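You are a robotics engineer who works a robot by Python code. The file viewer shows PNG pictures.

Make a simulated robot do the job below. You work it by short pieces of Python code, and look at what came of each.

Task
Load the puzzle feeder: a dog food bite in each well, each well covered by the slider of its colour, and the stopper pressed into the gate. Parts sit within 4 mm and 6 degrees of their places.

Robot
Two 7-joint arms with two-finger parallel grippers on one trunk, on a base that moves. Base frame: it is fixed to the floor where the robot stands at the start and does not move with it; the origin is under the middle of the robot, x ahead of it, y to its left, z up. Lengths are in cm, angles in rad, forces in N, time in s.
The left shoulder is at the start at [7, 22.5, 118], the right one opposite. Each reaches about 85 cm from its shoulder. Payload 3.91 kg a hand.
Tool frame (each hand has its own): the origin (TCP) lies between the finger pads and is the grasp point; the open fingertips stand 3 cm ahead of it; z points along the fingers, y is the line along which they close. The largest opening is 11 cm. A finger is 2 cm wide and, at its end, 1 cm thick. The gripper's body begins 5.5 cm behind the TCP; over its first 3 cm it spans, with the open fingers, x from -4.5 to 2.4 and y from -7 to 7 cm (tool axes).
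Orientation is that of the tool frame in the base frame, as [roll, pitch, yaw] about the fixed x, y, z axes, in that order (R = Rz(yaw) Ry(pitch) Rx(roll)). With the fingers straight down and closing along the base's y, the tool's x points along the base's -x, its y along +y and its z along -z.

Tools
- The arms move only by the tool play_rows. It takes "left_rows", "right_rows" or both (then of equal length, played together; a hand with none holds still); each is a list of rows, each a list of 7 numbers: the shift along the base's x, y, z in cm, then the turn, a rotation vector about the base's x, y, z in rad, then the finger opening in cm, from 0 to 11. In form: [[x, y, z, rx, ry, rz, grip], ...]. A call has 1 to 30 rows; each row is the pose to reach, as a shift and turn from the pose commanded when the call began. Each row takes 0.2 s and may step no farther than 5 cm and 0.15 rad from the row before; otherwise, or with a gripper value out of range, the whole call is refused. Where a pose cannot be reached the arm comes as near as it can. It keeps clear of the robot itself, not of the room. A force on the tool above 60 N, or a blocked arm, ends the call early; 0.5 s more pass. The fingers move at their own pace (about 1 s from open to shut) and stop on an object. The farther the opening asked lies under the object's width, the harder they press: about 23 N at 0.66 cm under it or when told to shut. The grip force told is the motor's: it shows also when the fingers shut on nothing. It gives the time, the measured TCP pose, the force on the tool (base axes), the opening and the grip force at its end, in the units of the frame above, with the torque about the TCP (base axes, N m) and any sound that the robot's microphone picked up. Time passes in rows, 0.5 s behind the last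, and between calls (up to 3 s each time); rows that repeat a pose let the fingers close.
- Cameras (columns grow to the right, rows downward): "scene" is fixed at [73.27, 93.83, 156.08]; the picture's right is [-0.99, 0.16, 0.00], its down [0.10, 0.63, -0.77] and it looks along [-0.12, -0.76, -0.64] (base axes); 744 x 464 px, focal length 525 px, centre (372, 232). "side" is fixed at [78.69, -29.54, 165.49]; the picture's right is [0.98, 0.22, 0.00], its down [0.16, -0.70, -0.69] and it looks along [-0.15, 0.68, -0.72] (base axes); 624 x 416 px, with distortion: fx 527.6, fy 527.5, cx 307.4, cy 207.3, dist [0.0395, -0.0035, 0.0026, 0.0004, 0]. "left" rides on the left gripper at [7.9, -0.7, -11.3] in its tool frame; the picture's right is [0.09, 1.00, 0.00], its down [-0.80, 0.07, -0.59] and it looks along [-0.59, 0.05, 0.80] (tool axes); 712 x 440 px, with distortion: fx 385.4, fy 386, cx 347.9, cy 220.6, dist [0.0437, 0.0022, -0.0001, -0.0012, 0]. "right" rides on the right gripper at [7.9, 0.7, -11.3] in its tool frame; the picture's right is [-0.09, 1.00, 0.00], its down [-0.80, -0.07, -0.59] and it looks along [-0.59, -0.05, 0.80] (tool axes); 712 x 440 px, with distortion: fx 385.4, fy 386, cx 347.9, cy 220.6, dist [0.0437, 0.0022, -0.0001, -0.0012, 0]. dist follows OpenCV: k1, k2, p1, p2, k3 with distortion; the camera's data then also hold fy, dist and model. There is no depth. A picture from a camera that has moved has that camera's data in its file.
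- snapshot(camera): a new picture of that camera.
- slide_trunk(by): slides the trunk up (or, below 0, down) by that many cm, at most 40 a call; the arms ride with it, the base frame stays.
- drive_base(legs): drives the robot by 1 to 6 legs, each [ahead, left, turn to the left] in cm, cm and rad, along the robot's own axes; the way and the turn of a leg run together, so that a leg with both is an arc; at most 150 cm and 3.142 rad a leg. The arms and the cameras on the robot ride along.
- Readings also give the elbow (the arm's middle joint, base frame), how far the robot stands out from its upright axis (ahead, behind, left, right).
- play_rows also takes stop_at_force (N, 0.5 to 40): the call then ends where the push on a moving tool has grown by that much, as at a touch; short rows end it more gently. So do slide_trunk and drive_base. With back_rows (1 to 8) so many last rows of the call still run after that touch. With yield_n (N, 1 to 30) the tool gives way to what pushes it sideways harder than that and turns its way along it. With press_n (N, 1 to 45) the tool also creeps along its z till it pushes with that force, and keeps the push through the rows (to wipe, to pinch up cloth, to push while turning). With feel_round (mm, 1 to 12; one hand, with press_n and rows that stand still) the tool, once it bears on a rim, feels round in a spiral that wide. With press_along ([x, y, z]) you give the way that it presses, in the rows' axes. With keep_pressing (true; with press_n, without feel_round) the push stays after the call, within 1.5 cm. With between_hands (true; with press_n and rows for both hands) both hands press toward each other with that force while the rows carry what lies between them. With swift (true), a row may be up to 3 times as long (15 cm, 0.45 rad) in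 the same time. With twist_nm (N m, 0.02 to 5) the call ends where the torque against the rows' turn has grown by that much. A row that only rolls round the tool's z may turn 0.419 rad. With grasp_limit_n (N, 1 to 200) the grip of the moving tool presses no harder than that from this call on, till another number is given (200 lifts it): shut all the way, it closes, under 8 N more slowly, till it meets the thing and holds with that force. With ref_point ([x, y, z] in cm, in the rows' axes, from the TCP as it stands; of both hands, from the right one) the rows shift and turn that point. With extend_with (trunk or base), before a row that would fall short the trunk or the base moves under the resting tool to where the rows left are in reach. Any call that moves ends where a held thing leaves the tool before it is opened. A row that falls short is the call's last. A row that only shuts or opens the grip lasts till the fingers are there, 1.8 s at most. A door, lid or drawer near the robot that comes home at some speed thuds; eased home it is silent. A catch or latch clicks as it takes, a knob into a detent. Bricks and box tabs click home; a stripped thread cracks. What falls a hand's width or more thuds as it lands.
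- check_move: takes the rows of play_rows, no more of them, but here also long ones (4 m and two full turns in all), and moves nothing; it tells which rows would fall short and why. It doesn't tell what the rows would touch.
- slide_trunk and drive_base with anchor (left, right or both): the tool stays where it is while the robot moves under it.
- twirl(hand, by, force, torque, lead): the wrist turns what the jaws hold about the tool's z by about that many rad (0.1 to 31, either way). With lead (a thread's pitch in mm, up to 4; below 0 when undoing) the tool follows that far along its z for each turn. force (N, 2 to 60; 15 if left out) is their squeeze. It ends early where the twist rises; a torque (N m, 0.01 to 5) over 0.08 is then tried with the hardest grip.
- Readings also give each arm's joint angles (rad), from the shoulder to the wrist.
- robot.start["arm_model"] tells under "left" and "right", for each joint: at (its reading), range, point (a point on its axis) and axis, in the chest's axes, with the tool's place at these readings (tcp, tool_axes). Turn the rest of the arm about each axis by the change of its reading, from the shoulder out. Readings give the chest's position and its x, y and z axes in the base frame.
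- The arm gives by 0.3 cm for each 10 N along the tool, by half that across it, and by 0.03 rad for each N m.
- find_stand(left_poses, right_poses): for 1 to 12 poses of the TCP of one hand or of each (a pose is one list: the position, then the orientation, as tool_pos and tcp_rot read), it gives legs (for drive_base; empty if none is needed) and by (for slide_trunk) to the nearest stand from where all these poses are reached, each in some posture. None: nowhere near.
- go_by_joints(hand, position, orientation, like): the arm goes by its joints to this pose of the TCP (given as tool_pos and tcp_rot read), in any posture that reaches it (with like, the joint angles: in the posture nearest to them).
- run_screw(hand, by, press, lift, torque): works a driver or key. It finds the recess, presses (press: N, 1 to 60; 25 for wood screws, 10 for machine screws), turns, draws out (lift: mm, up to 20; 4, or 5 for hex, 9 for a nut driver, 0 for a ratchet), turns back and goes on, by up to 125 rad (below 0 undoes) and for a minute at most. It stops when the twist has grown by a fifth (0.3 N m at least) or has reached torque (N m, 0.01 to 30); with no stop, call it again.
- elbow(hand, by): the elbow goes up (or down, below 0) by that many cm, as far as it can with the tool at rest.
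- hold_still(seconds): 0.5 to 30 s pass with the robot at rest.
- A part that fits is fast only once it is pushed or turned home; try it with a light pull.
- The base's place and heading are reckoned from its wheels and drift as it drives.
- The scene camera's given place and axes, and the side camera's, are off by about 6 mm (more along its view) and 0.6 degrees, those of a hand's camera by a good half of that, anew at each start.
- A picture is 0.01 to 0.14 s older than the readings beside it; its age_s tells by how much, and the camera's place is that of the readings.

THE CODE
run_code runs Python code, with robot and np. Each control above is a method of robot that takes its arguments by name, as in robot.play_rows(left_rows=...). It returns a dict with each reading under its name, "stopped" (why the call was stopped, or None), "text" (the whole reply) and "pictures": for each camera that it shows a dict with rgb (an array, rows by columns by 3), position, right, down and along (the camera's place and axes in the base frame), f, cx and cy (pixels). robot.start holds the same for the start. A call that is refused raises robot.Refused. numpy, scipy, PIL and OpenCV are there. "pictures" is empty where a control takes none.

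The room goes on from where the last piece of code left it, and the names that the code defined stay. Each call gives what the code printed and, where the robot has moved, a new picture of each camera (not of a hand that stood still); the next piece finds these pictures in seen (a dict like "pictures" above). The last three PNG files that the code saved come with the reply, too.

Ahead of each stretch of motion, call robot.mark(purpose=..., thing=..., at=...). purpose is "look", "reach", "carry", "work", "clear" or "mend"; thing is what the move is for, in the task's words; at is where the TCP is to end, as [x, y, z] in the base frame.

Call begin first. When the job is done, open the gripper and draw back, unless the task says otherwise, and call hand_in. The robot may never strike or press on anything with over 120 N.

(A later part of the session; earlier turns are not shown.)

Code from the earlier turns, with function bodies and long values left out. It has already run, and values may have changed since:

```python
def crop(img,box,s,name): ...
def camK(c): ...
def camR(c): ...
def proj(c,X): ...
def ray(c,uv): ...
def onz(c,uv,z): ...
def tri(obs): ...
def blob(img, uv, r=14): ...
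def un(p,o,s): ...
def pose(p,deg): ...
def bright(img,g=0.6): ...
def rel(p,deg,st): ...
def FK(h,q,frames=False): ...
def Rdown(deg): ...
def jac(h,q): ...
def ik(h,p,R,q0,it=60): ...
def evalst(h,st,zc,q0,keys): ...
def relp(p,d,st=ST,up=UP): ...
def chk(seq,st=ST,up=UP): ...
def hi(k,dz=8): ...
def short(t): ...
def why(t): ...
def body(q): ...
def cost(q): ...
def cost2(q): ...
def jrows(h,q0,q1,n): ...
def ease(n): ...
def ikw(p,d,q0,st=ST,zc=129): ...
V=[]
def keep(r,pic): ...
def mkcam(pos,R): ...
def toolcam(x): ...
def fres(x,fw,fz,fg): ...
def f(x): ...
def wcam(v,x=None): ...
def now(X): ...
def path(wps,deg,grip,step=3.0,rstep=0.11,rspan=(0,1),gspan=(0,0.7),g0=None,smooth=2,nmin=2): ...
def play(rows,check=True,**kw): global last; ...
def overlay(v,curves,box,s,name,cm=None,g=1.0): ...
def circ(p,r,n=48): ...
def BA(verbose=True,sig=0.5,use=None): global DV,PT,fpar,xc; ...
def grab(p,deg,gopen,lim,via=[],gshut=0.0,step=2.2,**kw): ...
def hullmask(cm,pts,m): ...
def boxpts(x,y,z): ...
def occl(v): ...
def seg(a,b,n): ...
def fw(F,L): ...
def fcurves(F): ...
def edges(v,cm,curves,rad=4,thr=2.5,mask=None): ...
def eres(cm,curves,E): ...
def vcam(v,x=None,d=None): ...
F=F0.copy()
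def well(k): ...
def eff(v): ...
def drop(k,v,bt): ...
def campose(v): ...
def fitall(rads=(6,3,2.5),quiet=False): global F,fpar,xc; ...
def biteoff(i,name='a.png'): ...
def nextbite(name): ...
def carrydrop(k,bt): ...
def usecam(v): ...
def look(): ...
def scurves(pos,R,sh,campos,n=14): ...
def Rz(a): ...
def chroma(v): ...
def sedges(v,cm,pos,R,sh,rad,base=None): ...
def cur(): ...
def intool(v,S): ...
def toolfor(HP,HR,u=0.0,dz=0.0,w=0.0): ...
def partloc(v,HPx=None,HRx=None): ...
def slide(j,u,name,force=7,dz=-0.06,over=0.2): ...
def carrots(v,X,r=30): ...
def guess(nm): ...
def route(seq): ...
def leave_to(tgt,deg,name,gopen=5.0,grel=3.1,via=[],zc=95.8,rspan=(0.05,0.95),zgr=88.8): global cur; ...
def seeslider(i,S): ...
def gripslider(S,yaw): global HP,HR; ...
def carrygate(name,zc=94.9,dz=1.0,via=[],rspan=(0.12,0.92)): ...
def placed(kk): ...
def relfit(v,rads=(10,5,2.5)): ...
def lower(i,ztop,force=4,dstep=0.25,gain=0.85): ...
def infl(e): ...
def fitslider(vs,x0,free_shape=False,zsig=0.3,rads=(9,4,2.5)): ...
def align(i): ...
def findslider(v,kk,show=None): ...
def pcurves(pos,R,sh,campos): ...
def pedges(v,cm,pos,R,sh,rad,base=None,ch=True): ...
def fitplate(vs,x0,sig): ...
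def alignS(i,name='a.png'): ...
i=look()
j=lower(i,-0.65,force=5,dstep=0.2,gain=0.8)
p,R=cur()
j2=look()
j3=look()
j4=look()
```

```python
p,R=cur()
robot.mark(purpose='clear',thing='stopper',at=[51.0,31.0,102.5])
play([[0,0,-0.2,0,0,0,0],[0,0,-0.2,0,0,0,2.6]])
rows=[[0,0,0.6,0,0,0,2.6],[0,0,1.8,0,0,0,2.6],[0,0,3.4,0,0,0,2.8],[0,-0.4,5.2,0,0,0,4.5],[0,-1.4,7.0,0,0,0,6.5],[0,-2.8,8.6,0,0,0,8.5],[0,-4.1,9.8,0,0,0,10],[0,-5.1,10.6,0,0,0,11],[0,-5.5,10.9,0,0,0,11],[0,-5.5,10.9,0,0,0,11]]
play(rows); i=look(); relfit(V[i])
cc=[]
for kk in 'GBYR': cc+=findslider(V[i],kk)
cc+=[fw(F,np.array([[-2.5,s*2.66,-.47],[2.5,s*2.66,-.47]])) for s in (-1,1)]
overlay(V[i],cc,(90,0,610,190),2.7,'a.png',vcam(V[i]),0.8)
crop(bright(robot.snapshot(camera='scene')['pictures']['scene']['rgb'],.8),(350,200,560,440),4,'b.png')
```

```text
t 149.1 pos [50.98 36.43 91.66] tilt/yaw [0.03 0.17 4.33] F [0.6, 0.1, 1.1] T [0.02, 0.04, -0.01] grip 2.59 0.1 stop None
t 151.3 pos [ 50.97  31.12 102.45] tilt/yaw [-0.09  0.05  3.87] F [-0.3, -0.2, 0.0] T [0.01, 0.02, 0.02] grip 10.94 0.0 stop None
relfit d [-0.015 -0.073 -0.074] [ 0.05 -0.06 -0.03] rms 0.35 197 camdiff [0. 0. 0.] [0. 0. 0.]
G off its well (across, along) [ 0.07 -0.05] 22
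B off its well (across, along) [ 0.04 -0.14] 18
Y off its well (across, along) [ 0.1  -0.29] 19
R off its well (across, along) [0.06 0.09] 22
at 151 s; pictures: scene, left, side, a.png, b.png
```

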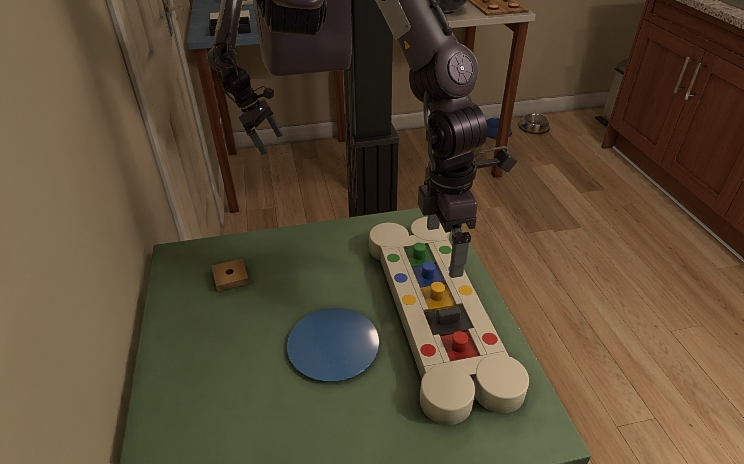

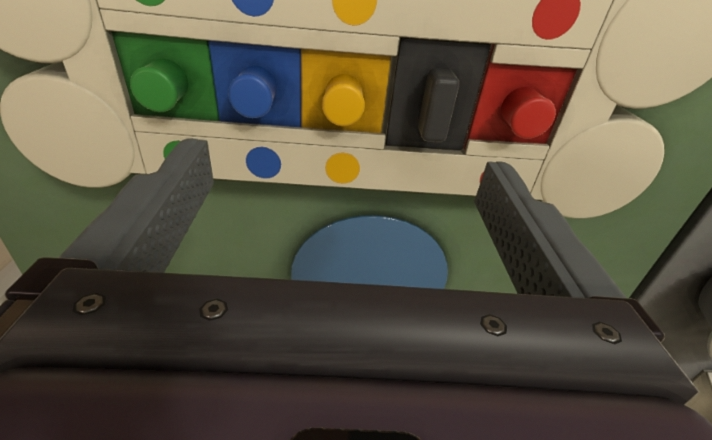

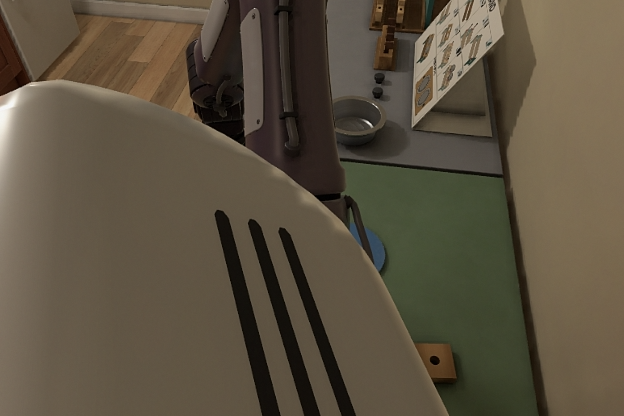

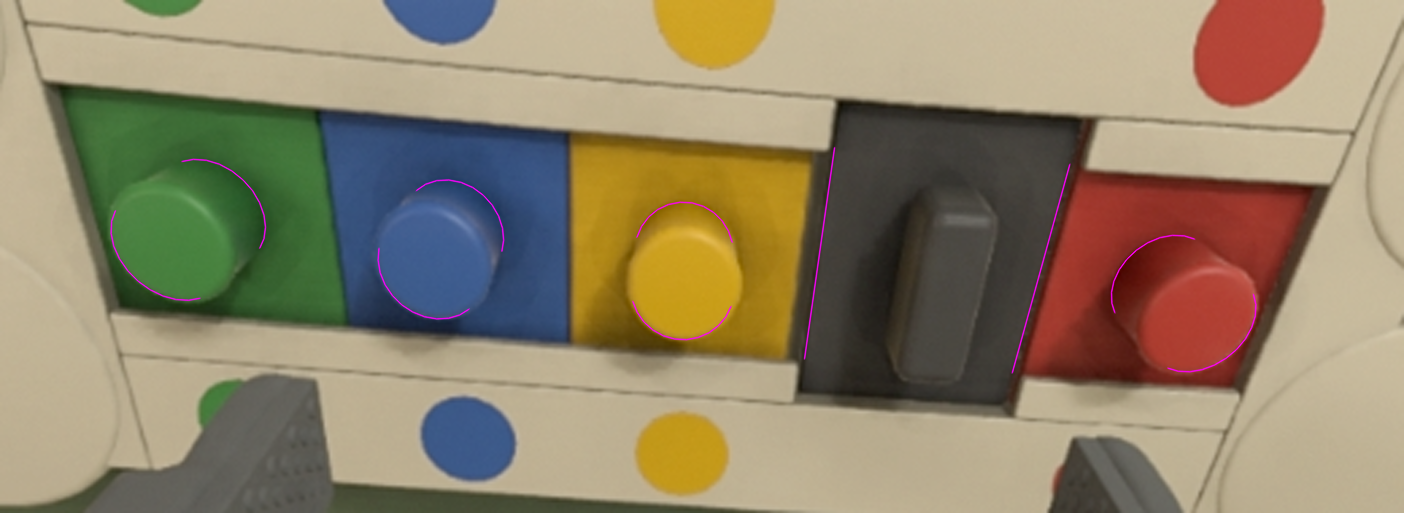

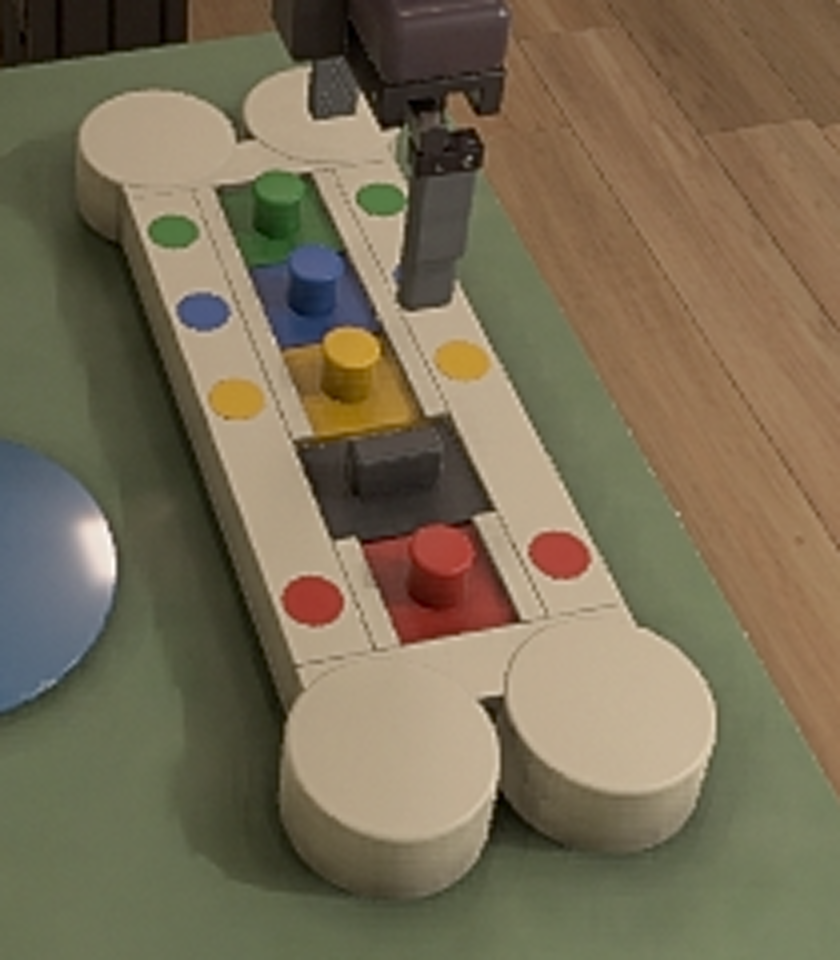

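Request:
hand_in()

```text
Handed in.
```

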